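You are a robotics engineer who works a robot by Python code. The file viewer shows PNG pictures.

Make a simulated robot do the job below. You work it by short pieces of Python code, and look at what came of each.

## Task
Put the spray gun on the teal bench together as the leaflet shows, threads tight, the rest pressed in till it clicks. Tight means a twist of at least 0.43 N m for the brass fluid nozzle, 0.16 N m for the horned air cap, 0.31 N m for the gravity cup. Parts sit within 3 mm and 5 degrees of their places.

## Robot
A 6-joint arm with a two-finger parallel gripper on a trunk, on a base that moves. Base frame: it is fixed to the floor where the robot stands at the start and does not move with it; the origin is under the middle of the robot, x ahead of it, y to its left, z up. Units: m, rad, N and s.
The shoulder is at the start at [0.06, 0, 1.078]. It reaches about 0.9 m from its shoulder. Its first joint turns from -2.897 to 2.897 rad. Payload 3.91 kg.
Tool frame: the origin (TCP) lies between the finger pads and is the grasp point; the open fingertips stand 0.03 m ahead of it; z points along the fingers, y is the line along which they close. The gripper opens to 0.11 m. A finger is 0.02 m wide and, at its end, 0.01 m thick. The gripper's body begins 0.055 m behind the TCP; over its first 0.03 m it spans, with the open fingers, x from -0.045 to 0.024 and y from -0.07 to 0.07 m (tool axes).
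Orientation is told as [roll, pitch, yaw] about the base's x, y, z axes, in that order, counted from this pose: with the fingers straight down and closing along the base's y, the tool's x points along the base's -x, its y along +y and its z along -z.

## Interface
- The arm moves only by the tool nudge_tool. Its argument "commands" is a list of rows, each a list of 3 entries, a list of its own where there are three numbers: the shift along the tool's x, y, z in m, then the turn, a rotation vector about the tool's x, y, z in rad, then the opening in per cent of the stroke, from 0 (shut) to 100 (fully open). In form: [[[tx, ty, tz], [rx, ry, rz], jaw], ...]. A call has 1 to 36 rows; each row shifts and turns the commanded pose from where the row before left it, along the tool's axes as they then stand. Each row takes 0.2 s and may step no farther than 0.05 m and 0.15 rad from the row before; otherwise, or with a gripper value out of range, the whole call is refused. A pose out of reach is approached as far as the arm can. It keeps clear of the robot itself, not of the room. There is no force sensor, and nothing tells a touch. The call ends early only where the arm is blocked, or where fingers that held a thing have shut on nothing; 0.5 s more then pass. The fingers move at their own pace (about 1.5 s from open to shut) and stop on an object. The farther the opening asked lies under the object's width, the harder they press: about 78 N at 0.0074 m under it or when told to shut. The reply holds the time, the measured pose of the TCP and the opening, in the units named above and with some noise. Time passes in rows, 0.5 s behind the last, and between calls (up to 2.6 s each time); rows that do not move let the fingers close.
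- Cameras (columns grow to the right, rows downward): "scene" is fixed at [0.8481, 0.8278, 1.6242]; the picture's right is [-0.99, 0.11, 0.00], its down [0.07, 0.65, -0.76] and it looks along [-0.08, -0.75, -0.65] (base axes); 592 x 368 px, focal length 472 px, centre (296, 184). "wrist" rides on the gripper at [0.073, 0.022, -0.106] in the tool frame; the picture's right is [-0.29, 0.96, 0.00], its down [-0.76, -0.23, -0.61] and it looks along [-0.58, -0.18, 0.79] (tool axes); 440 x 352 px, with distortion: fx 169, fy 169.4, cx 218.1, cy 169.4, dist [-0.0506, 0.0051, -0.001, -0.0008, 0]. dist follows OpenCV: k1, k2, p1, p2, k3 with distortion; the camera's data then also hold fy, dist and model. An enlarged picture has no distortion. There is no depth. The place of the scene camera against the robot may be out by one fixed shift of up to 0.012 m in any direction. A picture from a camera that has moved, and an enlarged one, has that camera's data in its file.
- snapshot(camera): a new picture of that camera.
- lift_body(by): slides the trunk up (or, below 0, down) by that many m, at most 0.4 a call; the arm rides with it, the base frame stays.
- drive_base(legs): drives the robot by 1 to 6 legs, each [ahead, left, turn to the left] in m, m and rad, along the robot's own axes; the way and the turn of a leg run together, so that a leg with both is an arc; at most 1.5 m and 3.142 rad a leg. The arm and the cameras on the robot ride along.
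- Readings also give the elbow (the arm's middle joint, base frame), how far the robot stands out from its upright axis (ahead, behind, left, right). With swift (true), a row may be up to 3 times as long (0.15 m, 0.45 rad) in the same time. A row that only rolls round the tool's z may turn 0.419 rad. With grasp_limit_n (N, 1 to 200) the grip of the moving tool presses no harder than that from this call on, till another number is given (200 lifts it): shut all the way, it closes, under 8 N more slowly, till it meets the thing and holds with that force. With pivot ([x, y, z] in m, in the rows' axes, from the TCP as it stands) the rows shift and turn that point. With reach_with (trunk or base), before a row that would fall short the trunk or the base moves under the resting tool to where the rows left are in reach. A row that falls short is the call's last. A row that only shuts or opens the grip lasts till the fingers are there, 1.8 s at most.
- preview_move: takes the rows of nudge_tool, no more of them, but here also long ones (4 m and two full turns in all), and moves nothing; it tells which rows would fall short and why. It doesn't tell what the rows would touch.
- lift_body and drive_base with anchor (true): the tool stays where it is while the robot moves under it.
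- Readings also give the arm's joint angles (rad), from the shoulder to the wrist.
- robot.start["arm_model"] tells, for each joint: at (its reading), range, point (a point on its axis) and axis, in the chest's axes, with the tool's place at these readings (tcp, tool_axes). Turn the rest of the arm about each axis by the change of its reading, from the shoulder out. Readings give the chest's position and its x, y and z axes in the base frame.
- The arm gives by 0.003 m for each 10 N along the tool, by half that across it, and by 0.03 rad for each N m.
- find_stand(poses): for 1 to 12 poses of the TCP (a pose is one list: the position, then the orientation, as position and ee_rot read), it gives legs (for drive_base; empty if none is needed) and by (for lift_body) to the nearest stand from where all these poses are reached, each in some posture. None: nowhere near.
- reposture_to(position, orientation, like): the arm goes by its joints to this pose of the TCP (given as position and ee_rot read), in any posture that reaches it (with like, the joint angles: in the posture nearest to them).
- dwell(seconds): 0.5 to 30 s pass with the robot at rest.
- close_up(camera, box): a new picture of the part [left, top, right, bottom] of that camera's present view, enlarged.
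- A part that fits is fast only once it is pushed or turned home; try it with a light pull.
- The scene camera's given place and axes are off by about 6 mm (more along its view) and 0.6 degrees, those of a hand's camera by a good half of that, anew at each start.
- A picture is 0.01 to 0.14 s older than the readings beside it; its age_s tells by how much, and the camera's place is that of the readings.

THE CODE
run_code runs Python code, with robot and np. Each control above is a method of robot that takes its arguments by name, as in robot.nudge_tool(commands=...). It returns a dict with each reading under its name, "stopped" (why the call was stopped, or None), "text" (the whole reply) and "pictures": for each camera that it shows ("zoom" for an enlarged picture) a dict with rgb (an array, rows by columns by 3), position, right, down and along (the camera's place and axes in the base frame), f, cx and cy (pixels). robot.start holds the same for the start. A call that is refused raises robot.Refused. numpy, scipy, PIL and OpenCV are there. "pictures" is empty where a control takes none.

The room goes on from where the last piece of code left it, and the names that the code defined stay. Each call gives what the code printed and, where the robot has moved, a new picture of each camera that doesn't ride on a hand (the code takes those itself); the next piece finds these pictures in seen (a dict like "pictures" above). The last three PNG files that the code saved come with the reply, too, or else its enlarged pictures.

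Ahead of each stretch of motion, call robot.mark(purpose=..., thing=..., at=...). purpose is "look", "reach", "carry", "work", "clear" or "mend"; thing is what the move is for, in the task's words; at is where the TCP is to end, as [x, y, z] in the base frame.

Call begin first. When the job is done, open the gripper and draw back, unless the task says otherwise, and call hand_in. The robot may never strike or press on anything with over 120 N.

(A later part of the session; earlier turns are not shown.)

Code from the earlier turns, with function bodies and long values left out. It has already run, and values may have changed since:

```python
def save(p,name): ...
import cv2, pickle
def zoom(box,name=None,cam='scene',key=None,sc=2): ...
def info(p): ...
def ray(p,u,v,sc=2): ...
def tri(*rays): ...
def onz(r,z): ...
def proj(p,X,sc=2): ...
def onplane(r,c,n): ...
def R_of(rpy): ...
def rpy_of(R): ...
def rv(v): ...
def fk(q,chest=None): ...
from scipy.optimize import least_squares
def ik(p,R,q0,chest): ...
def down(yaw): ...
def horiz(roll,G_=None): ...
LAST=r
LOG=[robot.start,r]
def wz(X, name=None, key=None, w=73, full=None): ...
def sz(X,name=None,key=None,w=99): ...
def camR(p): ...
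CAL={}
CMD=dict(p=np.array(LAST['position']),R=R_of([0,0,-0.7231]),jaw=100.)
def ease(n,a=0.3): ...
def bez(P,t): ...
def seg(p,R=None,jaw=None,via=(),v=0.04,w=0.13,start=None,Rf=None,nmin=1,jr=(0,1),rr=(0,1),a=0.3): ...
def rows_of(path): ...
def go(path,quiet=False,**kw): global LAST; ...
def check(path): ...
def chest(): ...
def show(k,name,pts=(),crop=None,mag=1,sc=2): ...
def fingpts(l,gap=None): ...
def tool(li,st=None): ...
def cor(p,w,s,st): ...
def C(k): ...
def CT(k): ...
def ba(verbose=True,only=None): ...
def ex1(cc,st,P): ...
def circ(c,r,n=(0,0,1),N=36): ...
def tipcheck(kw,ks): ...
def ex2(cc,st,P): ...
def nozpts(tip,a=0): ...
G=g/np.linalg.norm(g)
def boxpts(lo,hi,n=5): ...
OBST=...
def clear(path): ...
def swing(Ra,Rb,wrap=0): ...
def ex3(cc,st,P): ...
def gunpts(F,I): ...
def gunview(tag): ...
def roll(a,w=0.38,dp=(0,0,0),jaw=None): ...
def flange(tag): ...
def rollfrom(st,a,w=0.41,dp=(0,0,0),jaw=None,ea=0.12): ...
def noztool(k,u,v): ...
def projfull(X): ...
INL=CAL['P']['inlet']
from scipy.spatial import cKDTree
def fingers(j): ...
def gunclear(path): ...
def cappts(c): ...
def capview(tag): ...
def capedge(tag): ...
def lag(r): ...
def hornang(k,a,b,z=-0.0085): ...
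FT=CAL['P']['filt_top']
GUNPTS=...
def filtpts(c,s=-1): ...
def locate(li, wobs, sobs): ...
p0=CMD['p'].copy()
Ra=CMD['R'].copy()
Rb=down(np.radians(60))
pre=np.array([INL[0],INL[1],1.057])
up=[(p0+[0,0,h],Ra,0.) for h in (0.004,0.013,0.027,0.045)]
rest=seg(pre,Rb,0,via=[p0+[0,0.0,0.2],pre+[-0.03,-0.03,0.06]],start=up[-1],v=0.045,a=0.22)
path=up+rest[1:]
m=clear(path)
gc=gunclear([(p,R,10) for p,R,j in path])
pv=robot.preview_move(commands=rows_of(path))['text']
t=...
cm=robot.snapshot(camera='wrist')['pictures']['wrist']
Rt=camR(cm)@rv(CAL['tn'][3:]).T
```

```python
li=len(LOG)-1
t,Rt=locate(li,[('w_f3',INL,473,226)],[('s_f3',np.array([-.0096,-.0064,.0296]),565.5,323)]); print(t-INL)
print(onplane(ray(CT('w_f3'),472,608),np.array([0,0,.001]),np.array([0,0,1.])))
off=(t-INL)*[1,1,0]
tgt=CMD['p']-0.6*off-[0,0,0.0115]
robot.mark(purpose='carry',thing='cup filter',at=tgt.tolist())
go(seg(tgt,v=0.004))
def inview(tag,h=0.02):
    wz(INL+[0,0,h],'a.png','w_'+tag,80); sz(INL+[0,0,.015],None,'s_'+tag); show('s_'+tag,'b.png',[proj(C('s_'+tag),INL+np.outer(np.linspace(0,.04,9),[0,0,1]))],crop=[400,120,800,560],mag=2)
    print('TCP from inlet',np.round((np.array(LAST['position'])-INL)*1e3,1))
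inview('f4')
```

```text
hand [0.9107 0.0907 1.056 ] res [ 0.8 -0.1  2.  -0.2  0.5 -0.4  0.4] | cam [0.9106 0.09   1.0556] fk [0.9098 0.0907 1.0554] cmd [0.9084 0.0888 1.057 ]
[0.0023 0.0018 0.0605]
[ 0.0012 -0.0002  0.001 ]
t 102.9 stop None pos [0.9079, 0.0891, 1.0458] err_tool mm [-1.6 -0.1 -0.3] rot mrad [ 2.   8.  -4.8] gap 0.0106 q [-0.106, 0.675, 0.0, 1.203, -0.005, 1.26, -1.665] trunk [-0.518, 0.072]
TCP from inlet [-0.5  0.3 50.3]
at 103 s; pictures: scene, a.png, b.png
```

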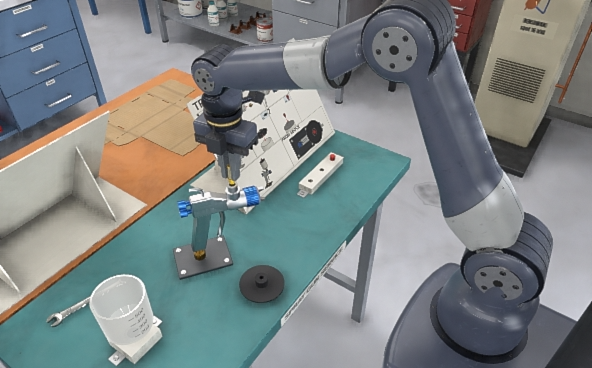

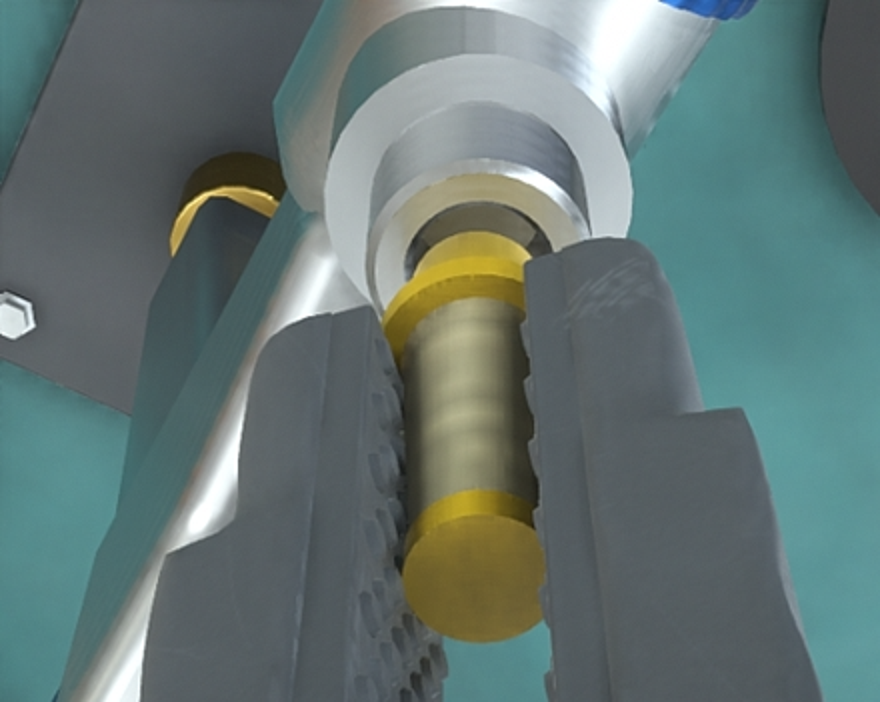

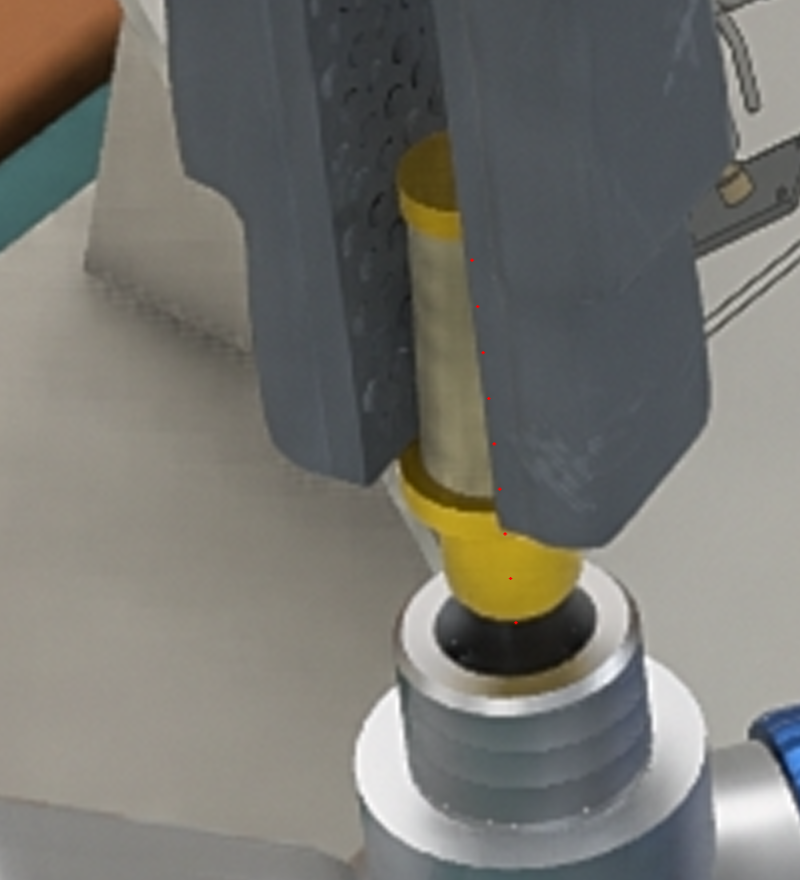

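```python
tgt=CMD['p']+[0.0001,0.0003,0]; tgt[2]=INL[2]+0.0275
robot.mark(purpose='work',thing='cup filter',at=tgt.tolist())
go(seg(tgt,v=0.0045))
inview('f5')
show('s_f5','b.png',[proj(C('s_f5'),np.r_[circ(INL,.0085),circ(INL+[0,0,.033],.0055,N=16)])],crop=[480,220,780,520],mag=3)
```

```text
t 104.8 stop None pos [0.9076, 0.09, 1.0287] err_tool mm [-2.   0.6 -5.7] rot mrad [ 4.   4.  -2.8] gap 0.0106 q [-0.106, 0.693, 0.0, 1.225, -0.002, 1.216, -1.667] trunk [-0.518, 0.072]
TCP from inlet [-0.8  1.2 33.2]
at 105 s; pictures: scene, a.png, b.png
```

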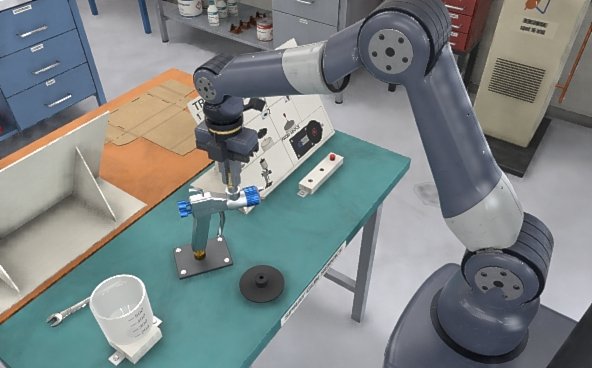

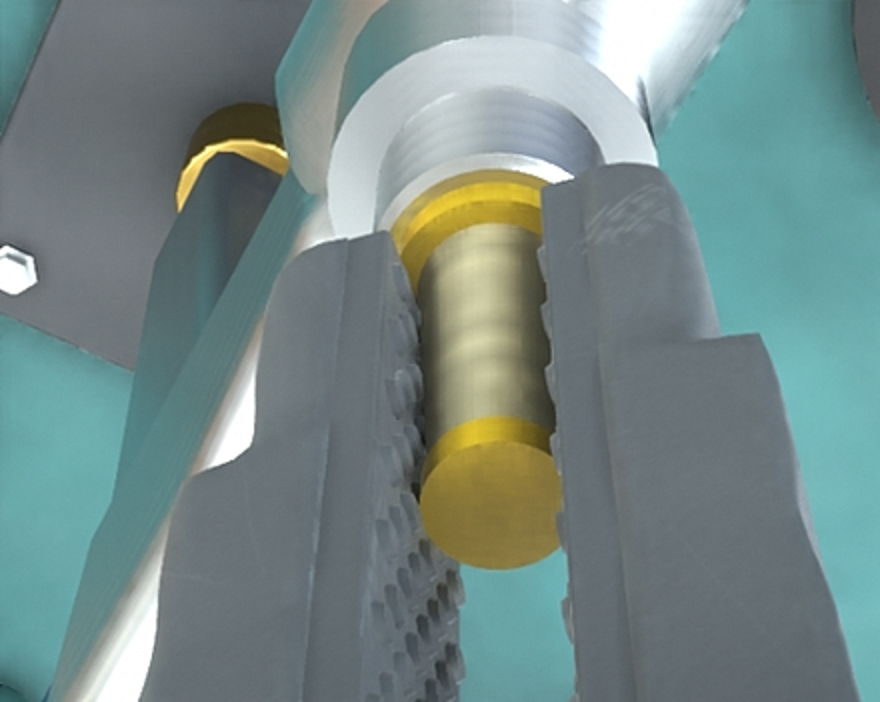

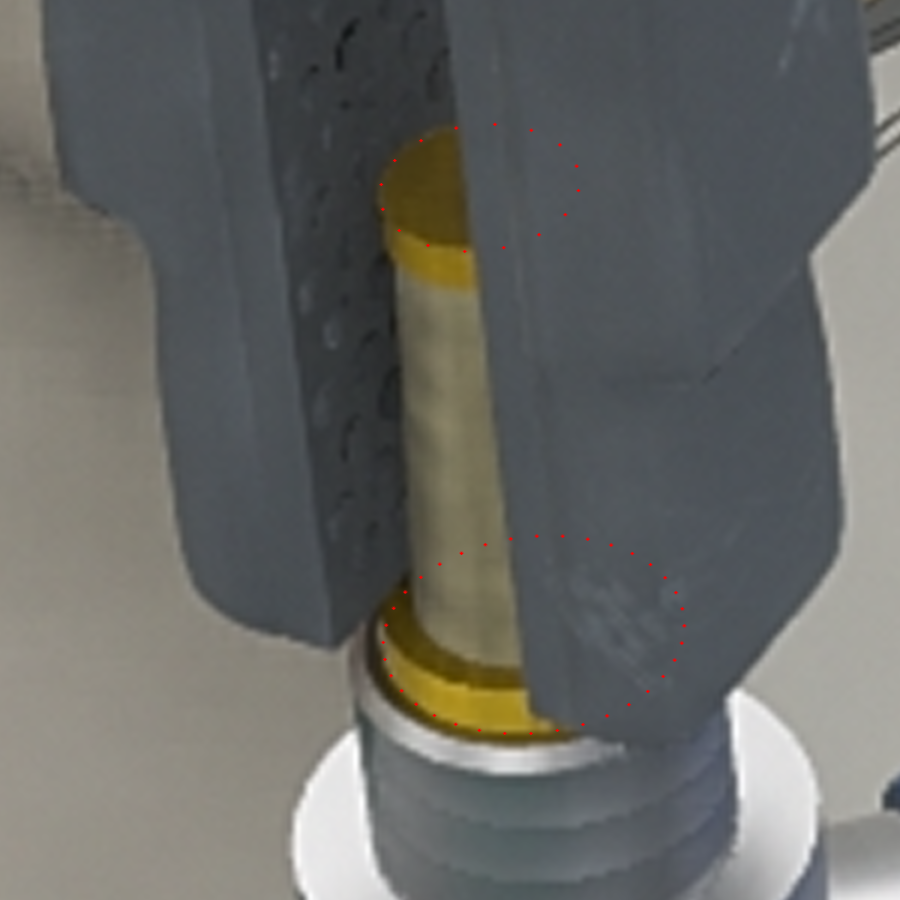

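```python
tgt=CMD['p'].copy(); tgt[2]=1.0308
robot.mark(purpose='work',thing='cup filter',at=tgt.tolist())
go(seg(tgt,v=0.004))
inview('f6')
show('s_f6','b.png',[proj(C('s_f6'),np.r_[circ(INL,.0085),circ(INL+[0,0,.033],.0055,N=16)])],crop=[480,220,780,520],mag=3)
# cup rim from the stored pictures
rim={'s_cup':[(294,262),(330,165),(400,97),(480,58),(560,47),(640,64),(690,112),(706,170),(680,252),(620,314),(540,362),(450,380),(370,369)],
     'w1_cup':[(393,505),(410,442),(460,380),(540,322),(630,280),(712,264),(770,283),(792,335),(770,405),(700,480),(600,544),(480,574),(420,560)]}
def fitcirc(obs,x0):
    def f(x): return np.array([np.linalg.norm(onz(ray(C(k),u,v),x[2])[:2]-x[:2])-x[3] for k in obs for u,v in obs[k]])
    s=least_squares(f,x0,x_scale=.001); print(s.x,np.round(s.fun*1e3,1)); return s.x
CUP=fitcirc(rim,[1.11,0.305,0.94,0.046])
P=CAL['P']; e=(P['cb2']-P['cb1']); e[2]=0; print((P['cb1']+P['cb2'])/2+np.cross(e,[0,0,1])/2)
```

```text
t 105.4 stop None pos [0.9077, 0.09, 1.0287] err_tool mm [-2.   0.5  2.1] rot mrad [ 3.   5.  -2.8] gap 0.0106 q [-0.106, 0.691, 0.0, 1.225, -0.002, 1.222, -1.667] trunk [-0.518, 0.072]
TCP from inlet [-0.7  1.2 33.2]
[1.1099 0.3051 0.9451 0.0468] [-0.3 -1.1 -0.7 -0.1 -0.2  0.1 -0.3  0.   0.1 -0.6  0.1 -0.   0.4  0.   1.1  0.9 -0.6 -0.7  0.  -0.2 -0.1  1.1  0.5  0.5  0.   0.1]
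[1.11   0.3053 0.8266]
at 105 s; pictures: scene, a.png, b.png
```

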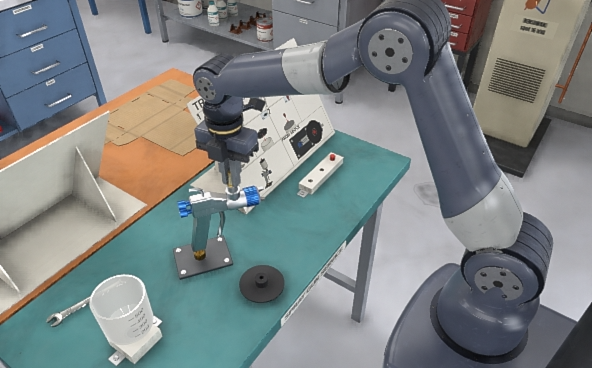

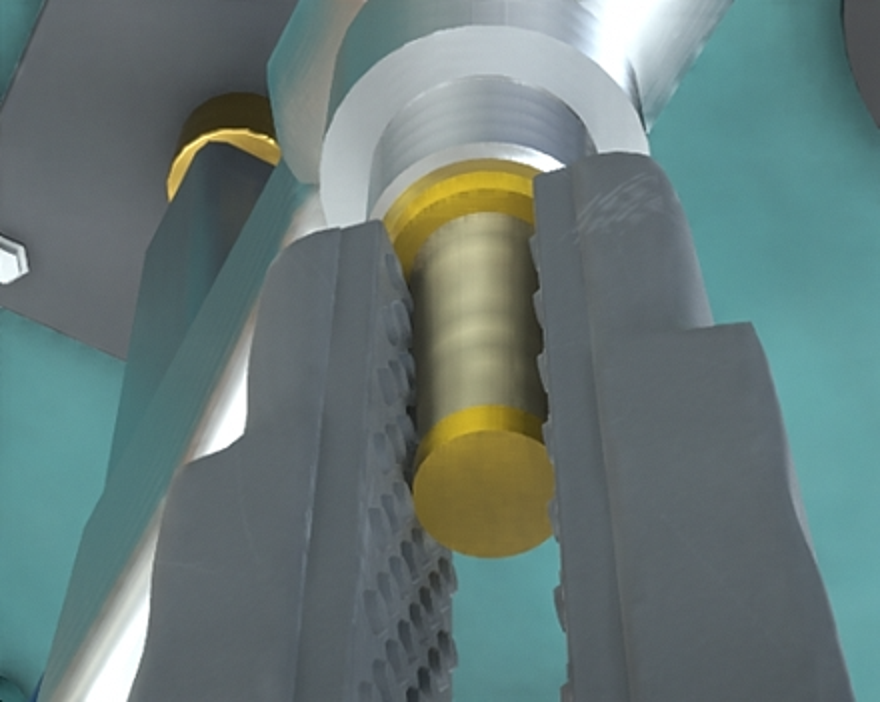

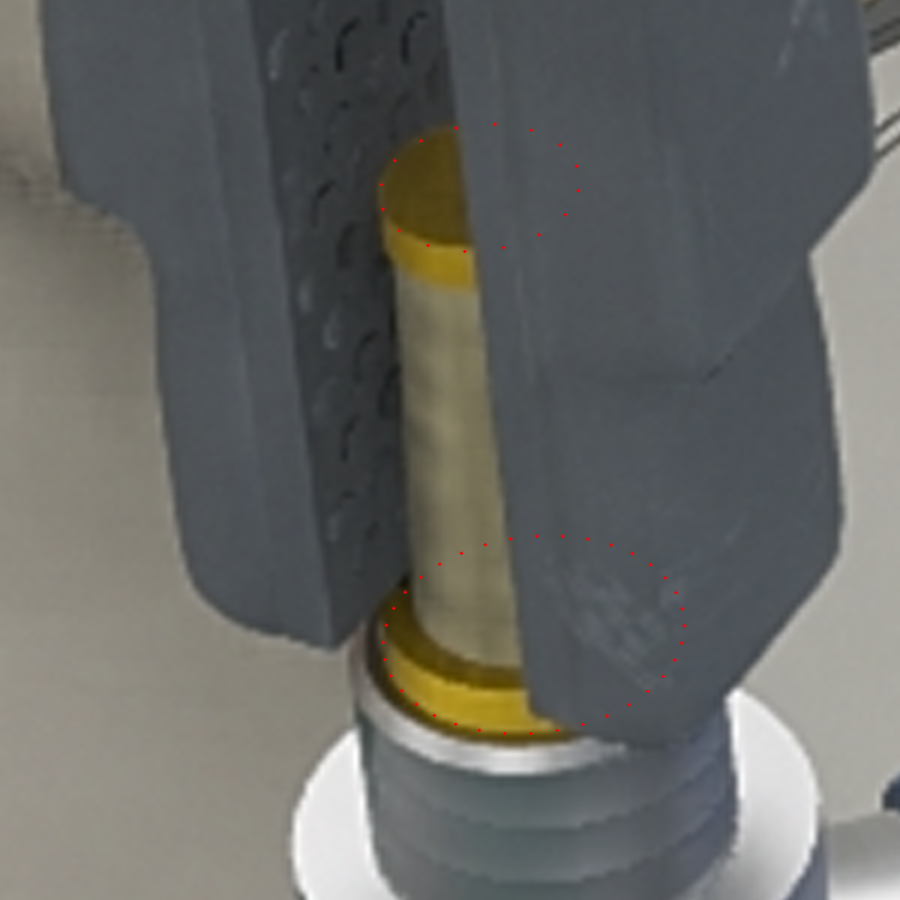

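```python
r=go([(CMD['p']+[0,0,0.001],CMD['R'],0.)])
sz(INL+[0,0,.015],None,'s_f7')
show('s_f7','b.png',[proj(C('s_f7'),np.r_[circ(INL,.0085),circ(INL+[0,0,.033],.0055,N=16)])],crop=[480,220,780,520],mag=3)
del OBST['filt']; OBST['cup']=(CUP[:2],0.047,CUP[2])
GUNPTS=np.r_[GUNPTS,circ(INL+[0,0,.033],.0055,N=8),circ(INL+[0,0,.016],.006,N=8)]
p0=CMD['p'].copy(); Ra=CMD['R'].copy(); YU=np.radians(80)
hov=np.array([CUP[0],CUP[1],CUP[2]+0.03+0.012])
back=[(p0,Ra,24.)]+[(p0+[0,0,d],Ra,j) for d,j in ((0.005,34),(0.017,46),(0.034,58))]
path=back+seg(hov,down(YU),100,via=[p0+[0,0,0.10],hov+[0,0,0.09]],start=back[-1],v=0.045,a=0.2,jr=(0,0.3))[1:]
o=check(path); m=clear(path); gc=gunclear(path); pv=robot.preview_move(commands=rows_of(path))['text']; print(pv); print(np.array([x[0]-hov for x in path[-6:]]))
```

```text
t 105.7 stop None pos [0.9077, 0.09, 1.0287] err_tool mm [-2.   0.5  3.1] rot mrad [ 3.   5.  -2.8] gap 0.0106 q [-0.106, 0.691, 0.0, 1.225, -0.002, 1.222, -1.667] trunk [-0.518, 0.072]
13 rows; qmin [-0.5905  0.6478  0.      0.6788 -0.      1.2317 -1.6673  0.    ] 
 qmax [-0.1026  1.0607  0.      1.2166  0.0005  1.4537 -1.5093  0.    ] 
 end [-0.5905  1.0607  0.      0.6872 -0.      1.3926 -1.5283  0.    ]
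{'lid': 0.255, 'cup': 0.097, 'bench': 0.241, 'leaflet': 0.146}
hand [58, 63, 75, 92, 118, 127, 141, 155, 165, 181, 195, 196, 193] 
fingers [7, 13, 20, 27, 47, 71, 101, 134, 168, 195, 219, 231, 231]
every row is in reach
[[-0.0927 -0.0993  0.0948]
 [-0.0642 -0.0687  0.0819]
 [-0.0369 -0.0395  0.0639]
 [-0.0127 -0.0136  0.0384]
 [-0.001  -0.0011  0.0108]
 [ 0.      0.      0.    ]]
at 106 s; pictures: scene, b.png
```

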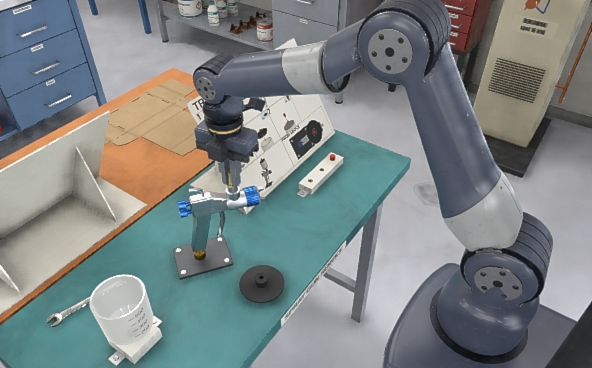

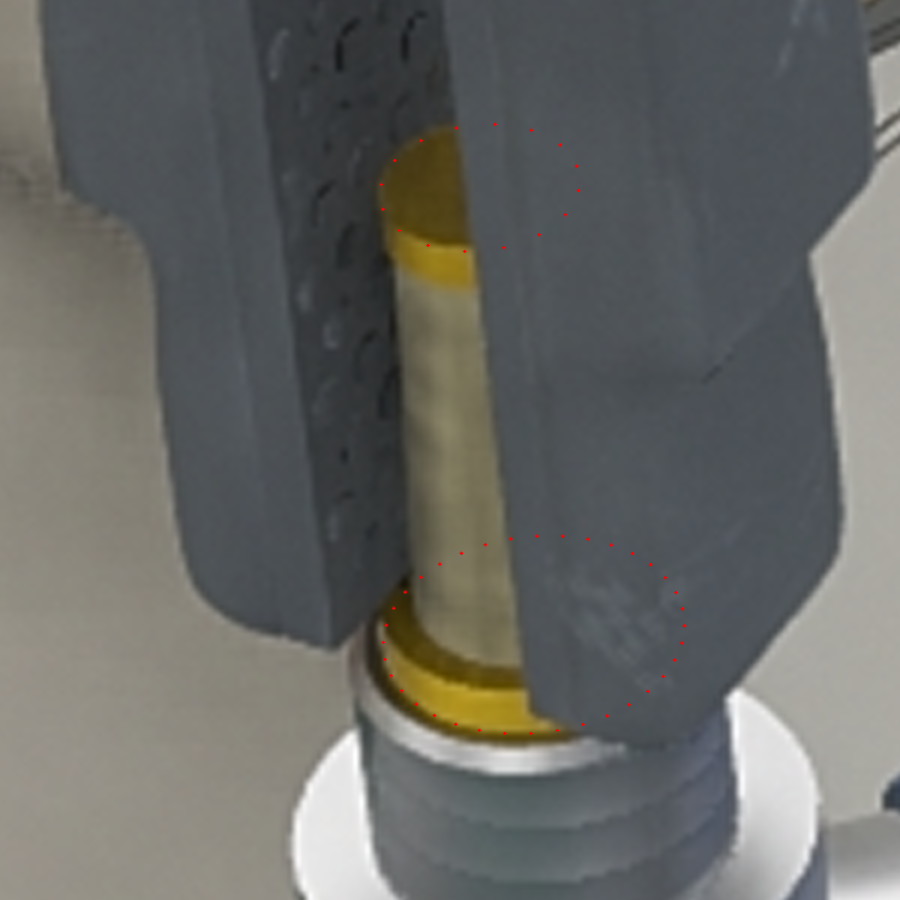

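```python
path=back+seg(hov,down(YU),100,via=[p0+[0,0,0.09],hov+[0,0,0.08]],start=back[-1],v=0.04,a=0.28,jr=(0,0.3))[1:]
gunclear(path)
robot.mark(purpose='reach',thing='gravity cup',at=hov.tolist())
go(path)
wz(CUP[:3],None,'w_u1',220); sz(INL+[0,0,.015],None,'s_f8'); sz(CUP[:3],'c.png','s_u1',160)
show('s_f8','b.png',[proj(C('s_f8'),np.r_[circ(INL,.0085),circ(INL+[0,0,.033],.0055,N=16)])])
show('w_u1','a.png',[proj(C('w_u1'),circ(CUP[:3],CUP[3],N=60))])
```

```text
hand [58, 63, 75, 92, 109, 115, 123, 136, 148, 158, 174, 190, 196, 195, 193] 
fingers [7, 13, 20, 27, 38, 49, 73, 101, 132, 162, 188, 211, 226, 231, 231]
t 109.3 stop None pos [1.1097, 0.3052, 0.9851] err_tool mm [-0.   0.2  2. ] rot mrad [1.  8.  3.3] gap 0.1098 q [-0.592, 1.056, 0.0, 0.7, -0.007, 1.382, -1.522] trunk [-0.518, 0.072]
at 109 s; pictures: scene, c.png, b.png, a.png
```

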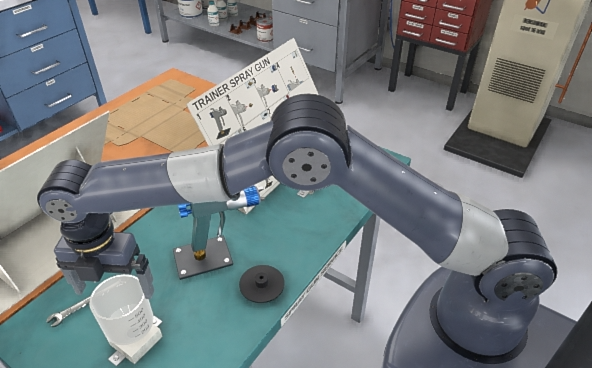

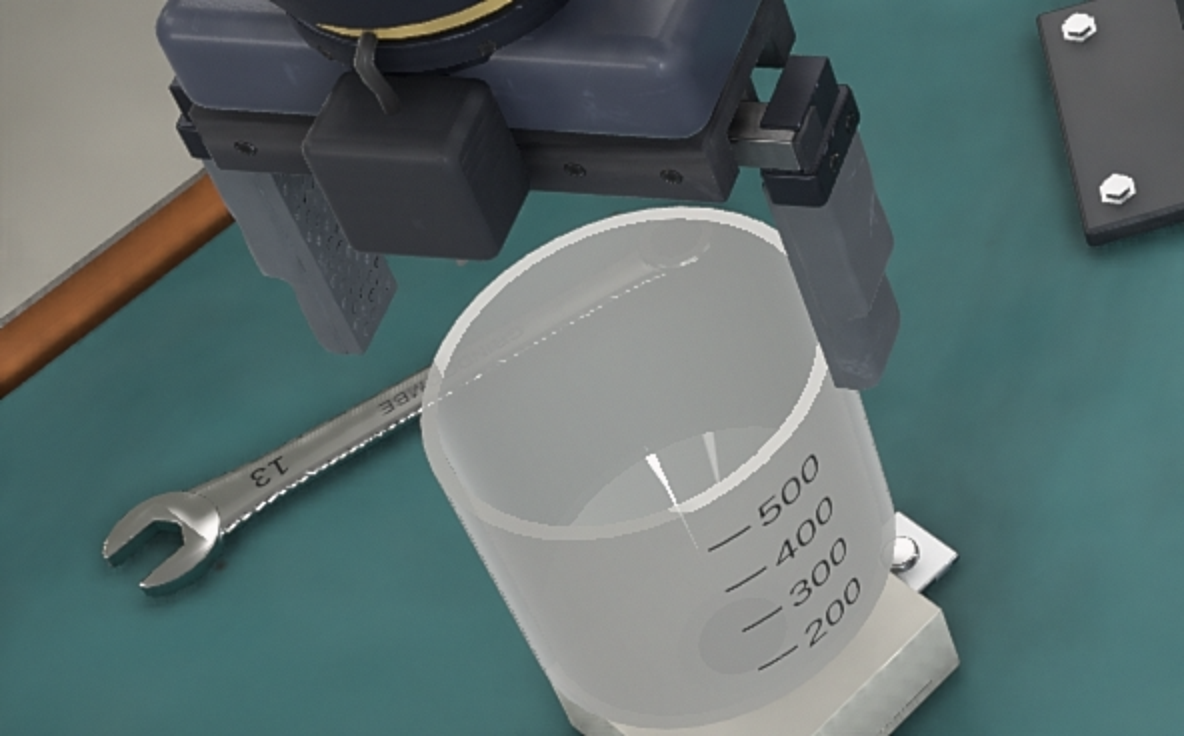

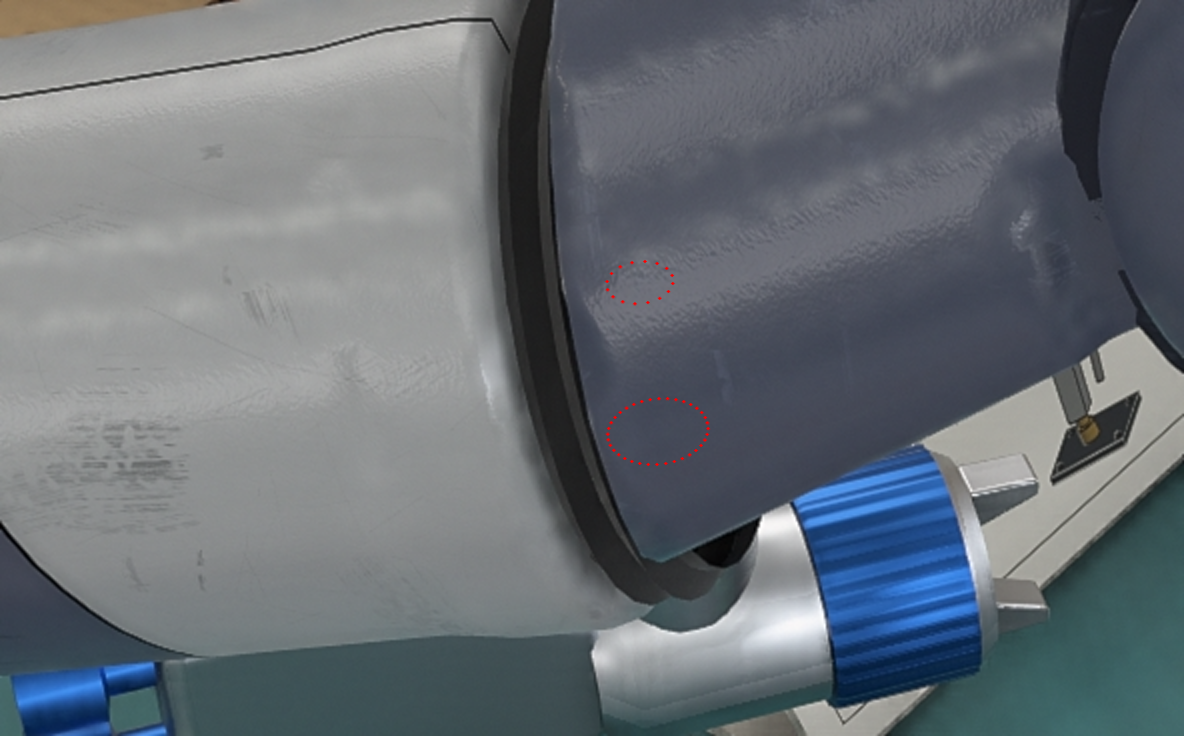

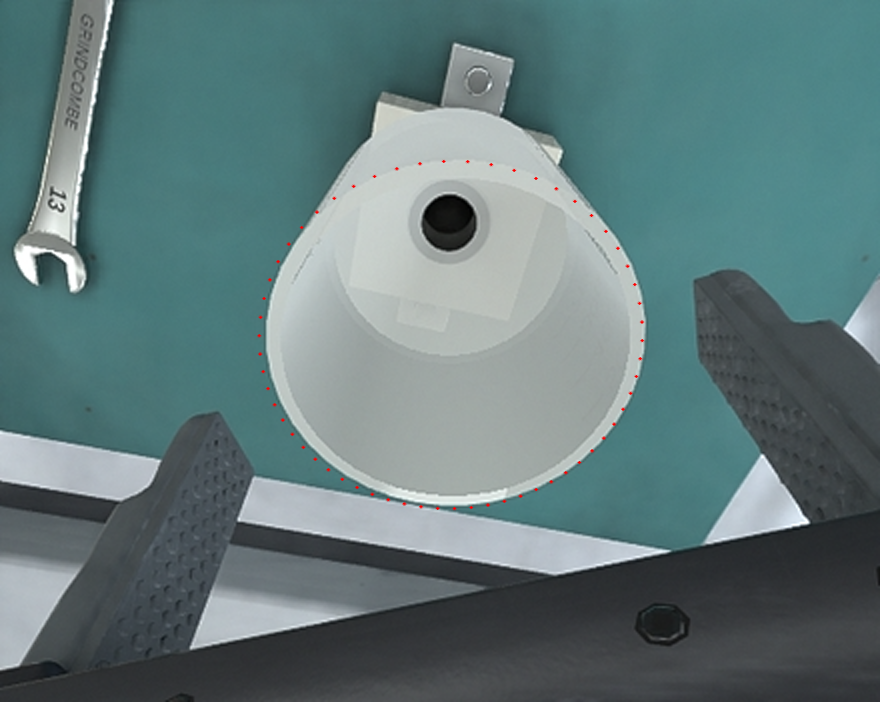

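```python
def rimfit(k,x0,cam=None,rad=None,span=8,sign=0):
    # fit the outer edge of a level circle (x,y,z,r) in the hand's frame
    cam=cam or CT(k); im=cv2.GaussianBlur(cam['rgb'].astype(np.float32)[...,0],(0,0),0.7)
    X=circ(x0[:3],x0[3],N=90); uv=proj(cam,X,1); c=uv.mean(0); n=uv-c; n/=np.linalg.norm(n,axis=1)[:,None]; ts=np.arange(-span,span,.1); E=[]
    for p,d in zip(uv,n):
        q=(p+np.outer(ts,d)-.5).astype(np.float32); s=cv2.remap(im,q[None,:,0],q[None,:,1],cv2.INTER_CUBIC)[0]; g=-np.gradient(np.convolve(s,np.ones(5)/5,'same'))[5:-5]*(sign or 1)
        if g.max()>1.0: E.append(p+ts[5+np.argmax(g)]*d)
    def f(x): return np.array([np.linalg.norm(onz(ray(cam,u,v,1),x[2])[:2]-x[:2])-(rad or x0[3]) for u,v in E])
    s=least_squares(f,x0[:3],x_scale=.001,loss='cauchy',f_scale=.0003); print('circle',s.x,len(E),np.median(np.abs(s.fun))); return s.x
c=rimfit('w_u1',[0,0.001,0.04,.0465],span=5)
t,Rt=tool(len(LOG)-1); dW=Rt@c; print(dW,t+dW)
tgt=CMD['p']+[dW[0],dW[1],0]; tgt[2]=0.931
robot.mark(purpose='reach',thing='gravity cup',at=tgt.tolist())
go(seg(tgt,CMD['R']@rv([0,-0.005,0]),v=0.015))
wz(CUP[:3],'a.png','w_u2',240); c=rimfit('w_u2',[0,0.0,-0.014,.0465],span=6)
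```

```text
circle [-0.0005  0.0011  0.0406] 75 0.00012226287688228005
[-0.001   0.0003 -0.0406] [1.1087 0.3055 0.9445]
t 111.0 stop None pos [1.1088, 0.3059, 0.9269] err_tool mm [-0.4  0.2  4.1] rot mrad [-4.   3.  -3.7] gap 0.1098 q [-0.59, 1.122, 0.0, 0.75, 0.002, 1.269, -1.534] trunk [-0.518, 0.072]
circle [ 0.0008  0.0003 -0.0168] 63 9.14403258343785e-05
at 111 s; pictures: scene, a.png
```

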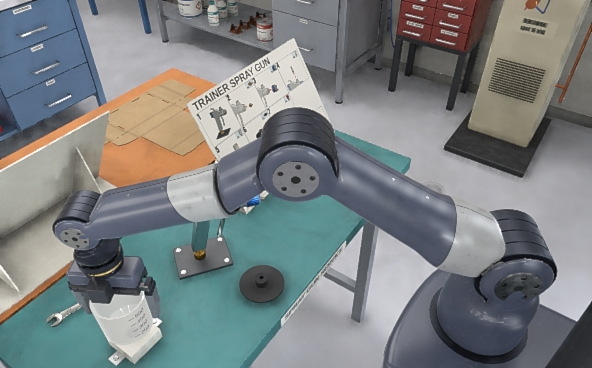

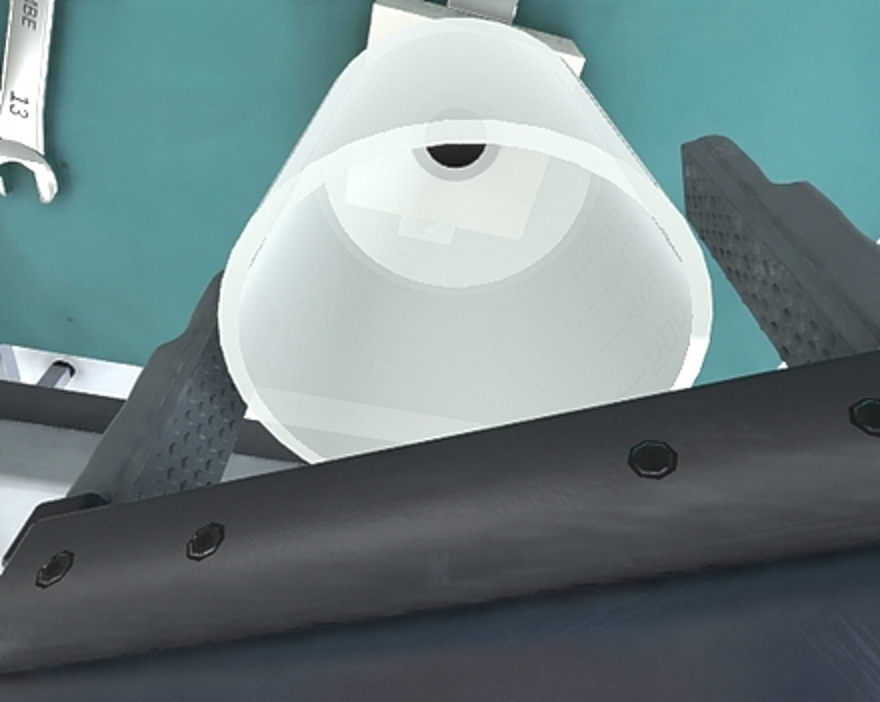

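```python
p0=CMD['p'].copy(); Ra=CMD['R'].copy(); Rb=down(np.radians(129))
pre=np.array([INL[0],INL[1],1.170])
up=[(p0+[0,0,h],Ra,0.) for h in (0.004,0.013,0.027,0.046)]
rest=seg(pre,Rb,0,via=[p0+[0,0.0,0.13],pre+[0.10,0.10,0.03]],start=up[-1],v=0.036,a=0.3)
path=up+rest[2:]
del OBST['cup']
o=check(path); m=clear(path); pv=robot.preview_move(commands=rows_of(path))['text']; print(pv)
GB=np.r_[GUNPTS,[INL-G*d+[0,0,.015] for d in np.linspace(0,.12,13)]]; T=cKDTree(GB)
CUPT=np.r_[circ([0,0,.126],.016),circ([0,0,.1],.018),circ([0,0,.075],.047)]
cc=[round(T.query(CUPT@R.T+p)[0].min()*1e3) for p,R,j in path]; print(cc,[round(np.linalg.norm(x[0]),3) for x in rows_of(path)],[round(np.linalg.norm(x[1]),3) for x in rows_of(path)])
```

```text
18 rows; qmin [-0.5891  0.5976  0.      0.6879  0.0009  1.2821 -2.8691  0.    ] 
 qmax [-0.105   1.1153  0.      0.9433  0.0055  1.6335 -1.5308  0.    ] 
 end [-0.105   0.5976  0.      0.9433  0.0009  1.5996 -2.8691  0.    ]
{'lid': 0.213, 'bench': 0.188, 'leaflet': 0.237}
every row is in reach
[219, 212, 203, 192, 171, 152, 128, 104, 84, 71, 67, 53, 44, 39, 22, 18, 18, 19] [np.float64(0.004), np.float64(0.009), np.float64(0.014), np.float64(0.019), np.float64(0.032), np.float64(0.025), np.float64(0.032), np.float64(0.035), np.float64(0.035), np.float64(0.035), np.float64(0.035), np.float64(0.035), np.float64(0.035), np.float64(0.032), np.float64(0.025), np.float64(0.018), np.float64(0.011), np.float64(0.004)] [np.float64(0.0), np.float64(0.0), np.float64(0.0), np.float64(0.0), np.float64(0.072), np.float64(0.056), np.float64(0.072), np.float64(0.076), np.float64(0.076), np.float64(0.076), np.float64(0.076), np.float64(0.076), np.float64(0.076), np.float64(0.072), np.float64(0.056), np.float64(0.04), np.float64(0.024), np.float64(0.008)]
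at 111 s; pictures: scene
```

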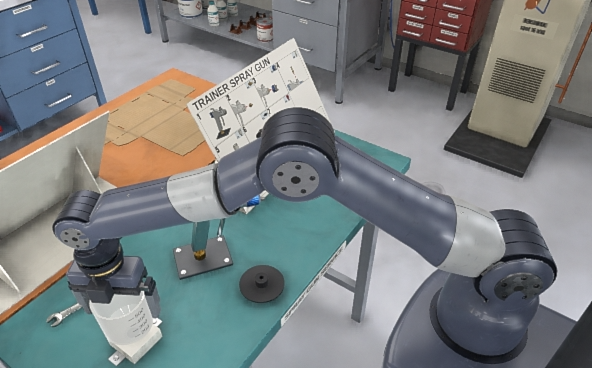

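```python
r=go([(p0,Ra,0.)],grasp_limit_n=30)
if 0.088<r['finger_gap']<0.096:
    robot.mark(purpose='carry',thing='gravity cup',at=pre.tolist())
    go(path)
    wz(INL+[0,0,.05],None,'w_u3',73); wz(pre,None,'w_u3w',240); sz(INL+[0,0,.035],None,'s_u3')
    t,Rt=tool(len(LOG)-1); print(Rt.T@(INL-t)); 
    try: rimfit('w_u3w',[0.0008,0.0,-0.0168,.0465],span=5)
    except Exception as e: print(e)
    show('w_u3','a.png',[proj(C('w_u3'),INL+np.outer([0,.033,.05,.07],[0,0,1]))])
    show('s_u3','b.png',[proj(C('s_u3'),INL+np.outer(np.linspace(0,.1,11),[0,0,1]))],crop=[380,100,880,620],mag=2)
```

```text
t 112.3 stop None pos [1.1091, 0.306, 0.9273] err_tool mm [-0.5 -0.1  3.7] rot mrad [-4.   3.  -3.7] gap 0.091 q [-0.59, 1.124, 0.0, 0.747, 0.002, 1.272, -1.534] trunk [-0.518, 0.072]
t 116.3 stop None pos [0.9078, 0.0907, 1.1708] err_tool mm [-1.8 -0.7 -0.8] rot mrad [-4.  -0.   5.5] gap 0.0909 q [-0.108, 0.592, 0.0, 0.951, -0.002, 1.599, -2.862] trunk [-0.518, 0.072]
[0.0018 0.     0.1753]
circle [ 0.0012  0.     -0.016 ] 58 8.098162850520355e-05
at 116 s; pictures: scene, a.png, b.png
```

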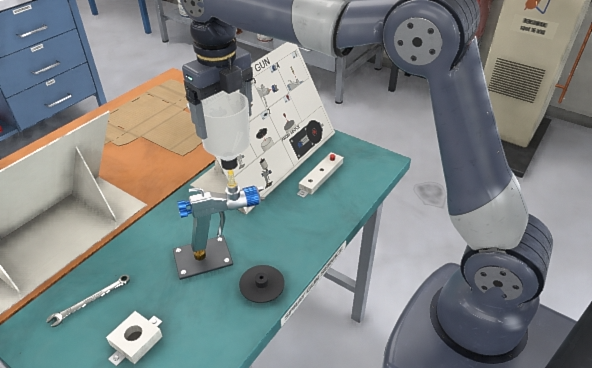

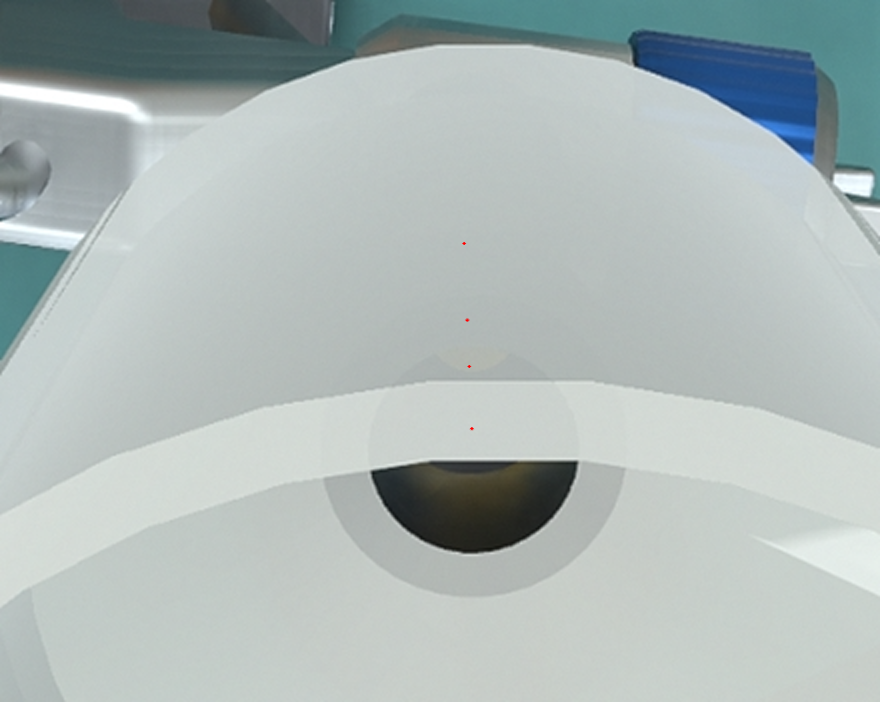

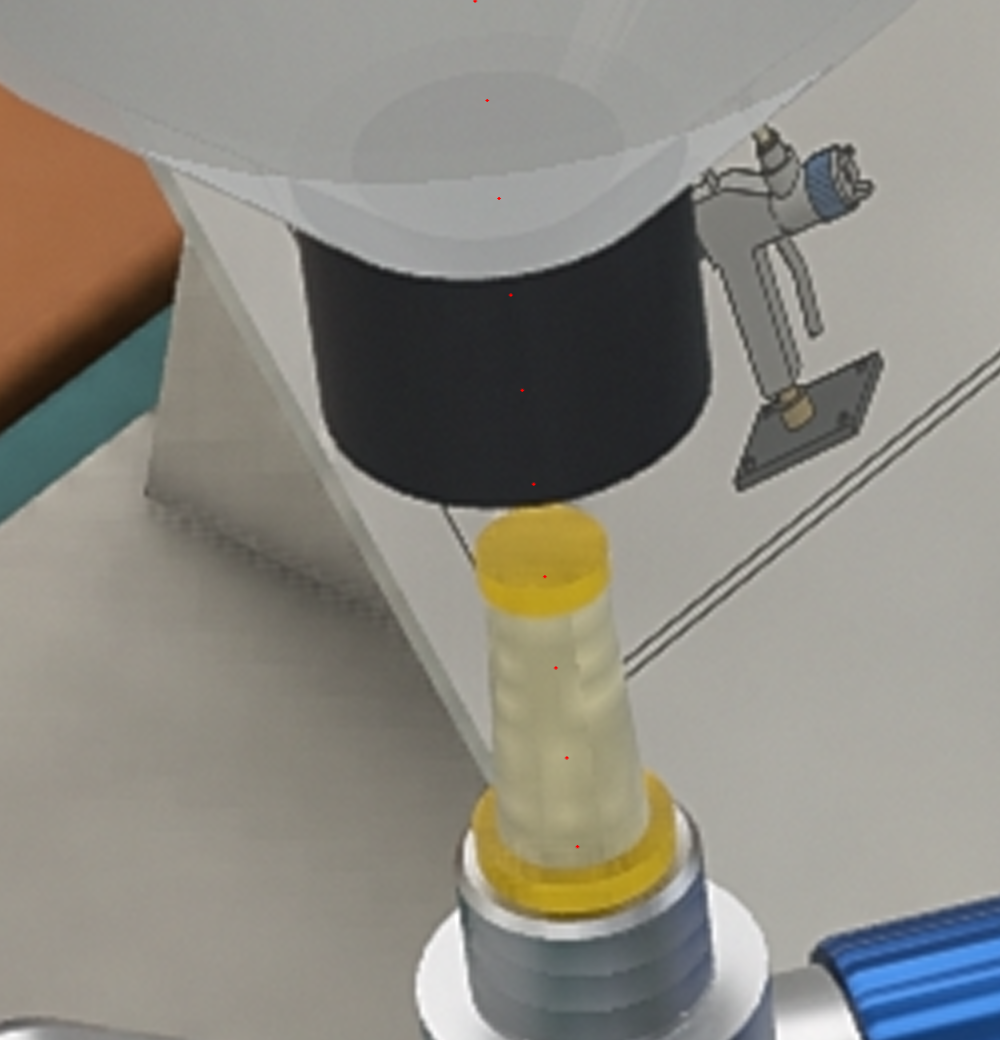

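```python
li=len(LOG)-1; t,Rt=tool(li)
print(tri(ray(C('w_u3'),474,448),ray(C('s_u3'),624.5,176))[0]-INL)
for z in (0.100,0.102,0.104):
    x=onz(ray(CT('w_u3'),474,448),z); print(x,t+Rt@x-INL)
print('filter top by wrist',onz(ray(C('w_u3'),473,371),INL[2]+.033)+0.0056*(Rt@[.968,.25,0])-INL)
pts=np.array([(325,425),(345,460),(390,490),(450,505),(500,508),(560,502),(630,478),(685,438),(708,398)])/2+[380,100]
def f(x): return np.array([np.linalg.norm(onz(ray(C('s_u3'),u,v),x[2])[:2]-x[:2])-x[3] for u,v in pts]+[x[2]-(t[2]-0.1258)])
s=least_squares(f,np.r_[INL[:2],1.045,.015],x_scale=.001); print(s.x-np.r_[INL,0])
locate(li,[],[])
sz(pre,'a.png','s_u3b',160)
```

```text
[0.0001 0.0002 0.075 ]
[0.0017 0.0004 0.1   ] [-0.0002  0.0001  0.0753]
[0.001  0.0002 0.102 ] [-0.0005  0.0007  0.0733]
[0.0003 0.     0.104 ] [-0.0008  0.0014  0.0713]
filter top by wrist [-0.0007  0.0003  0.033 ]
[ 0.0006 -0.0015  0.0495  0.0161]
hand [0.9078 0.0907 1.1708] res [0. 0. 0.] | cam [0.9085 0.0898 1.169 ] fk [0.9072 0.0908 1.1705] cmd [0.9084 0.0888 1.17  ]
at 116 s; pictures: a.png
```

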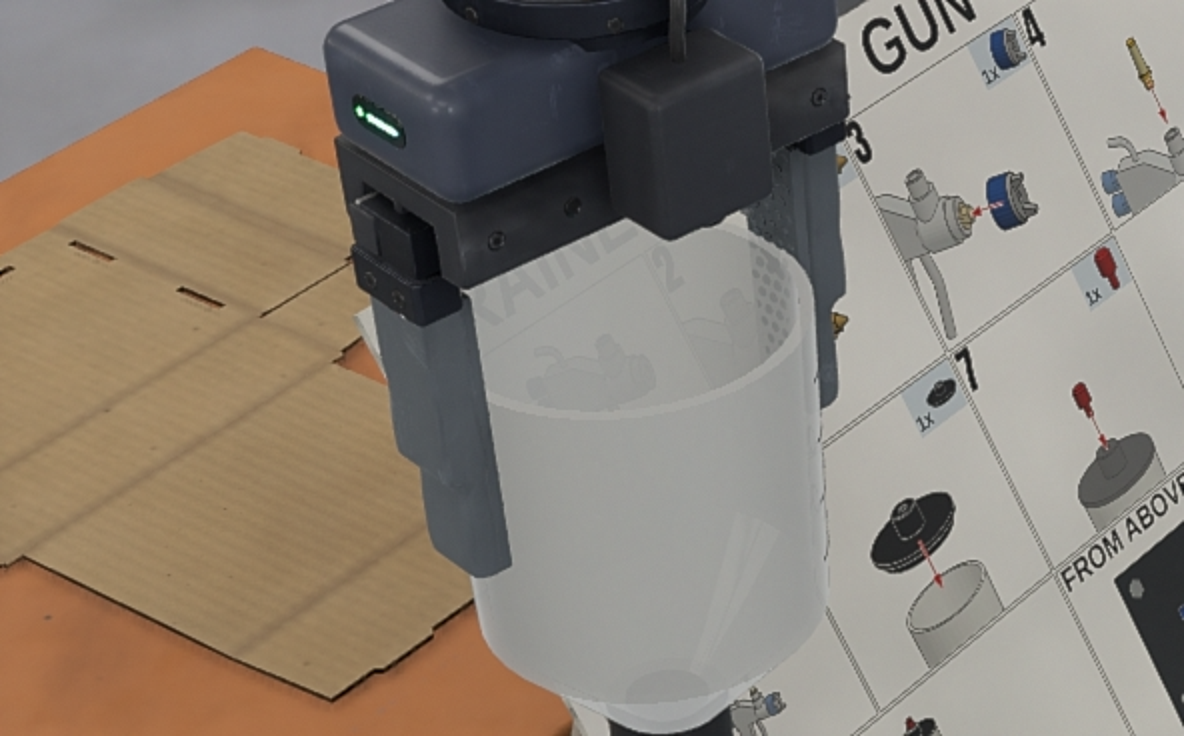

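```python
tgt=CMD['p']+[-0.0003,0,-0.045]
robot.mark(purpose='carry',thing='gravity cup',at=tgt.tolist())
go(seg(tgt,v=0.01))
def cupview(tag):
    wz(INL+[0,0,.03],None,'w_'+tag,73); sz(INL+[0,0,.005],None,'s_'+tag)
    show('w_'+tag,'a.png',[proj(C('w_'+tag),INL+np.outer([0,.033],[0,0,1]))])
    show('s_'+tag,'b.png',[proj(C('s_'+tag),INL+np.outer(np.linspace(-.03,.03,13),[0,0,1]))],crop=[480,200,860,580],mag=3)
    print('TCP from inlet',np.round((np.array(LAST['position'])-INL)*1e3,1))
    # neck: fit its lower edge and flanks in the scene picture
    cam=C('s_'+tag); im=cam['rgb'].astype(np.float32).mean(2); hs=np.arange(0.014,-0.022,-0.00005); sc=[]
    d0=cam['position']-INL; a=np.arctan2(d0[1],d0[0])+np.radians(np.linspace(-60,60,40))
    for h in hs:
        uv=(proj(cam,INL+np.c_[.016*np.cos(a),.016*np.sin(a),h+0*a],1)-.5).astype(np.float32); sc.append(cv2.remap(im,uv[None,:,0],uv[None,:,1],cv2.INTER_LINEAR).mean())
    sc=np.array(sc); i=np.argmin(sc); j=i+np.argmax(sc[i:]>sc[i]+22); print('neck edge mm',round(hs[j]*1e3,2))
cupview('u4')
```

```text
t 117.9 stop None pos [0.9088, 0.0897, 1.1232] err_tool mm [-0.3 -1.1  1.8] rot mrad [-4.  -2.  -3.5] gap 0.0909 q [-0.108, 0.613, 0.0, 1.056, -0.003, 1.475, -2.869] trunk [-0.518, 0.072]
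TCP from inlet [  0.4   0.9 127.7]
neck edge mm 7.4
at 118 s; pictures: scene, a.png, b.png
```

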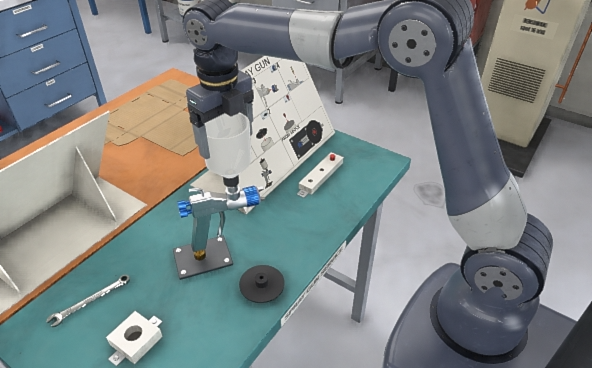

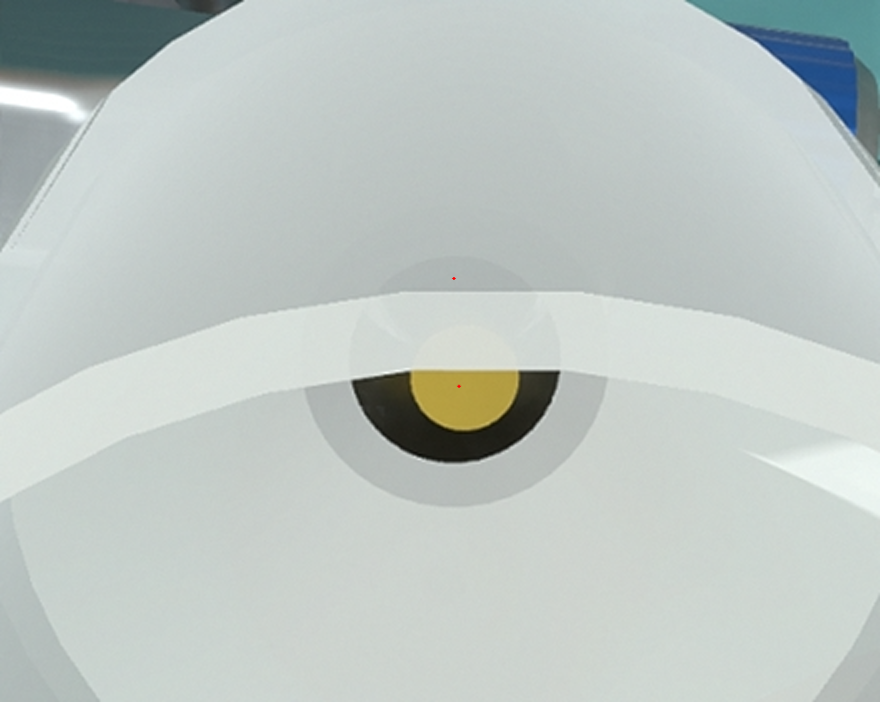

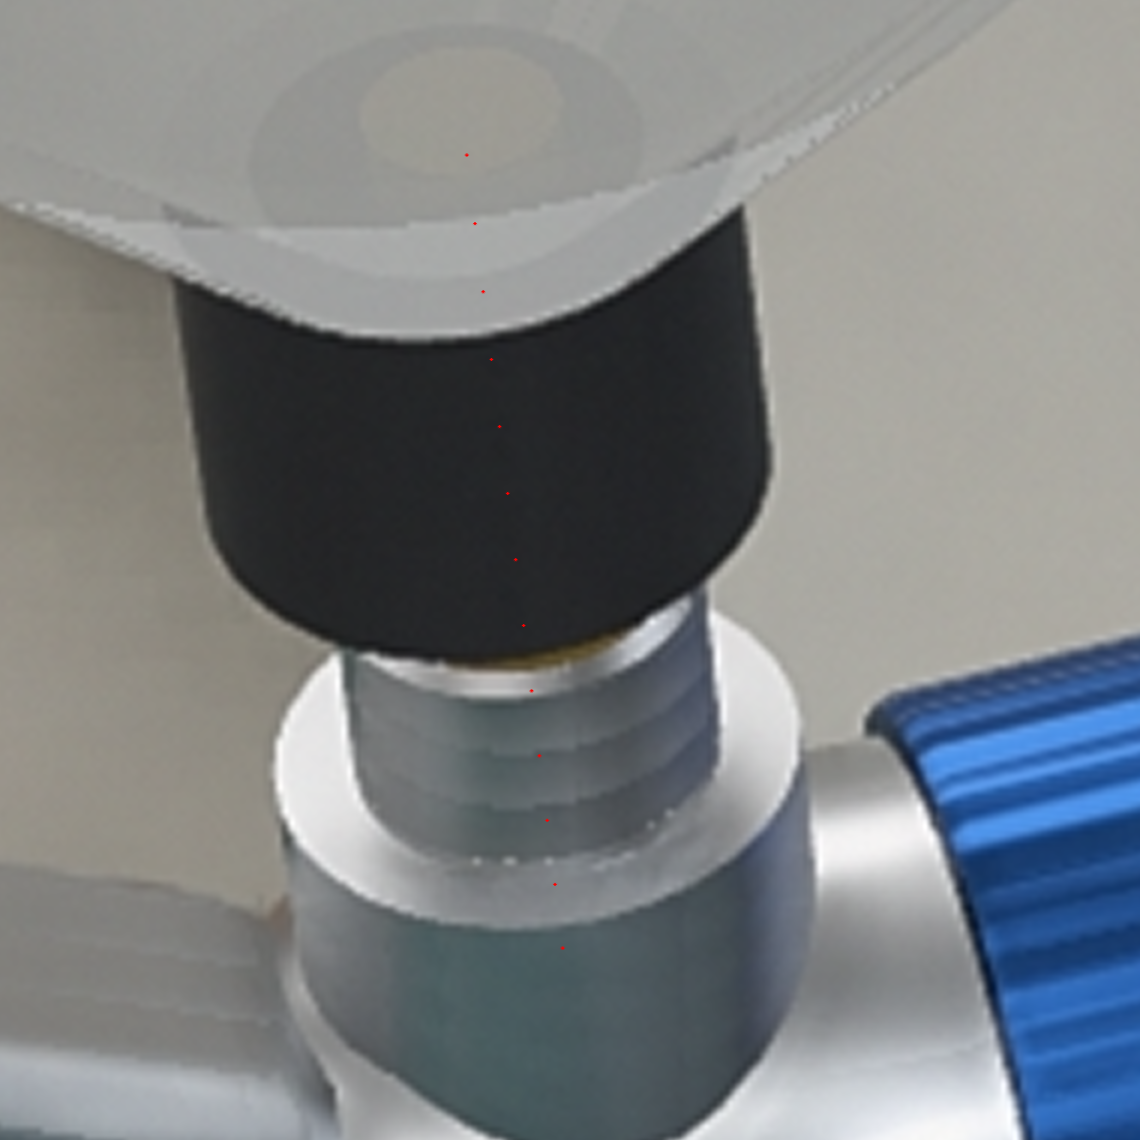

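```python
a=tri(ray(C('w_u4'),464.5,378),ray(C('s_u4'),480+461/3,200+111/3))[0]; b=tri(ray(C('w_u4'),455,359),ray(C('s_u4'),480+445/3,200+150/3))[0]; print(a-b)
d=np.clip((a-b)[:2],-0.0013,0.0013)
p0=CMD['p']; Rr=CMD['R']
path=[(p0+[d[0]*k,d[1]*k,-h],Rr,0.) for k,h in [(0.7,0.0008),(1,0.0025),(1,0.0055),(1,0.009),(1,0.0125),(1,0.016),(1,0.018)]]
robot.mark(purpose='carry',thing='gravity cup',at=path[-1][0].tolist())
go(path); cupview('u5')
```

```text
[-0.0012  0.0004  0.0031]
t 119.6 stop None pos [0.908, 0.0897, 1.1097] err_tool mm [ 0.3 -1.1 -2.7] rot mrad [-5.  -2.  -3.5] gap 0.0909 q [-0.108, 0.62, 0.0, 1.094, -0.005, 1.431, -2.868] trunk [-0.518, 0.072]
TCP from inlet [ -0.4   0.9 114.2]
neck edge mm -11.9
at 120 s; pictures: scene, a.png, b.png
```

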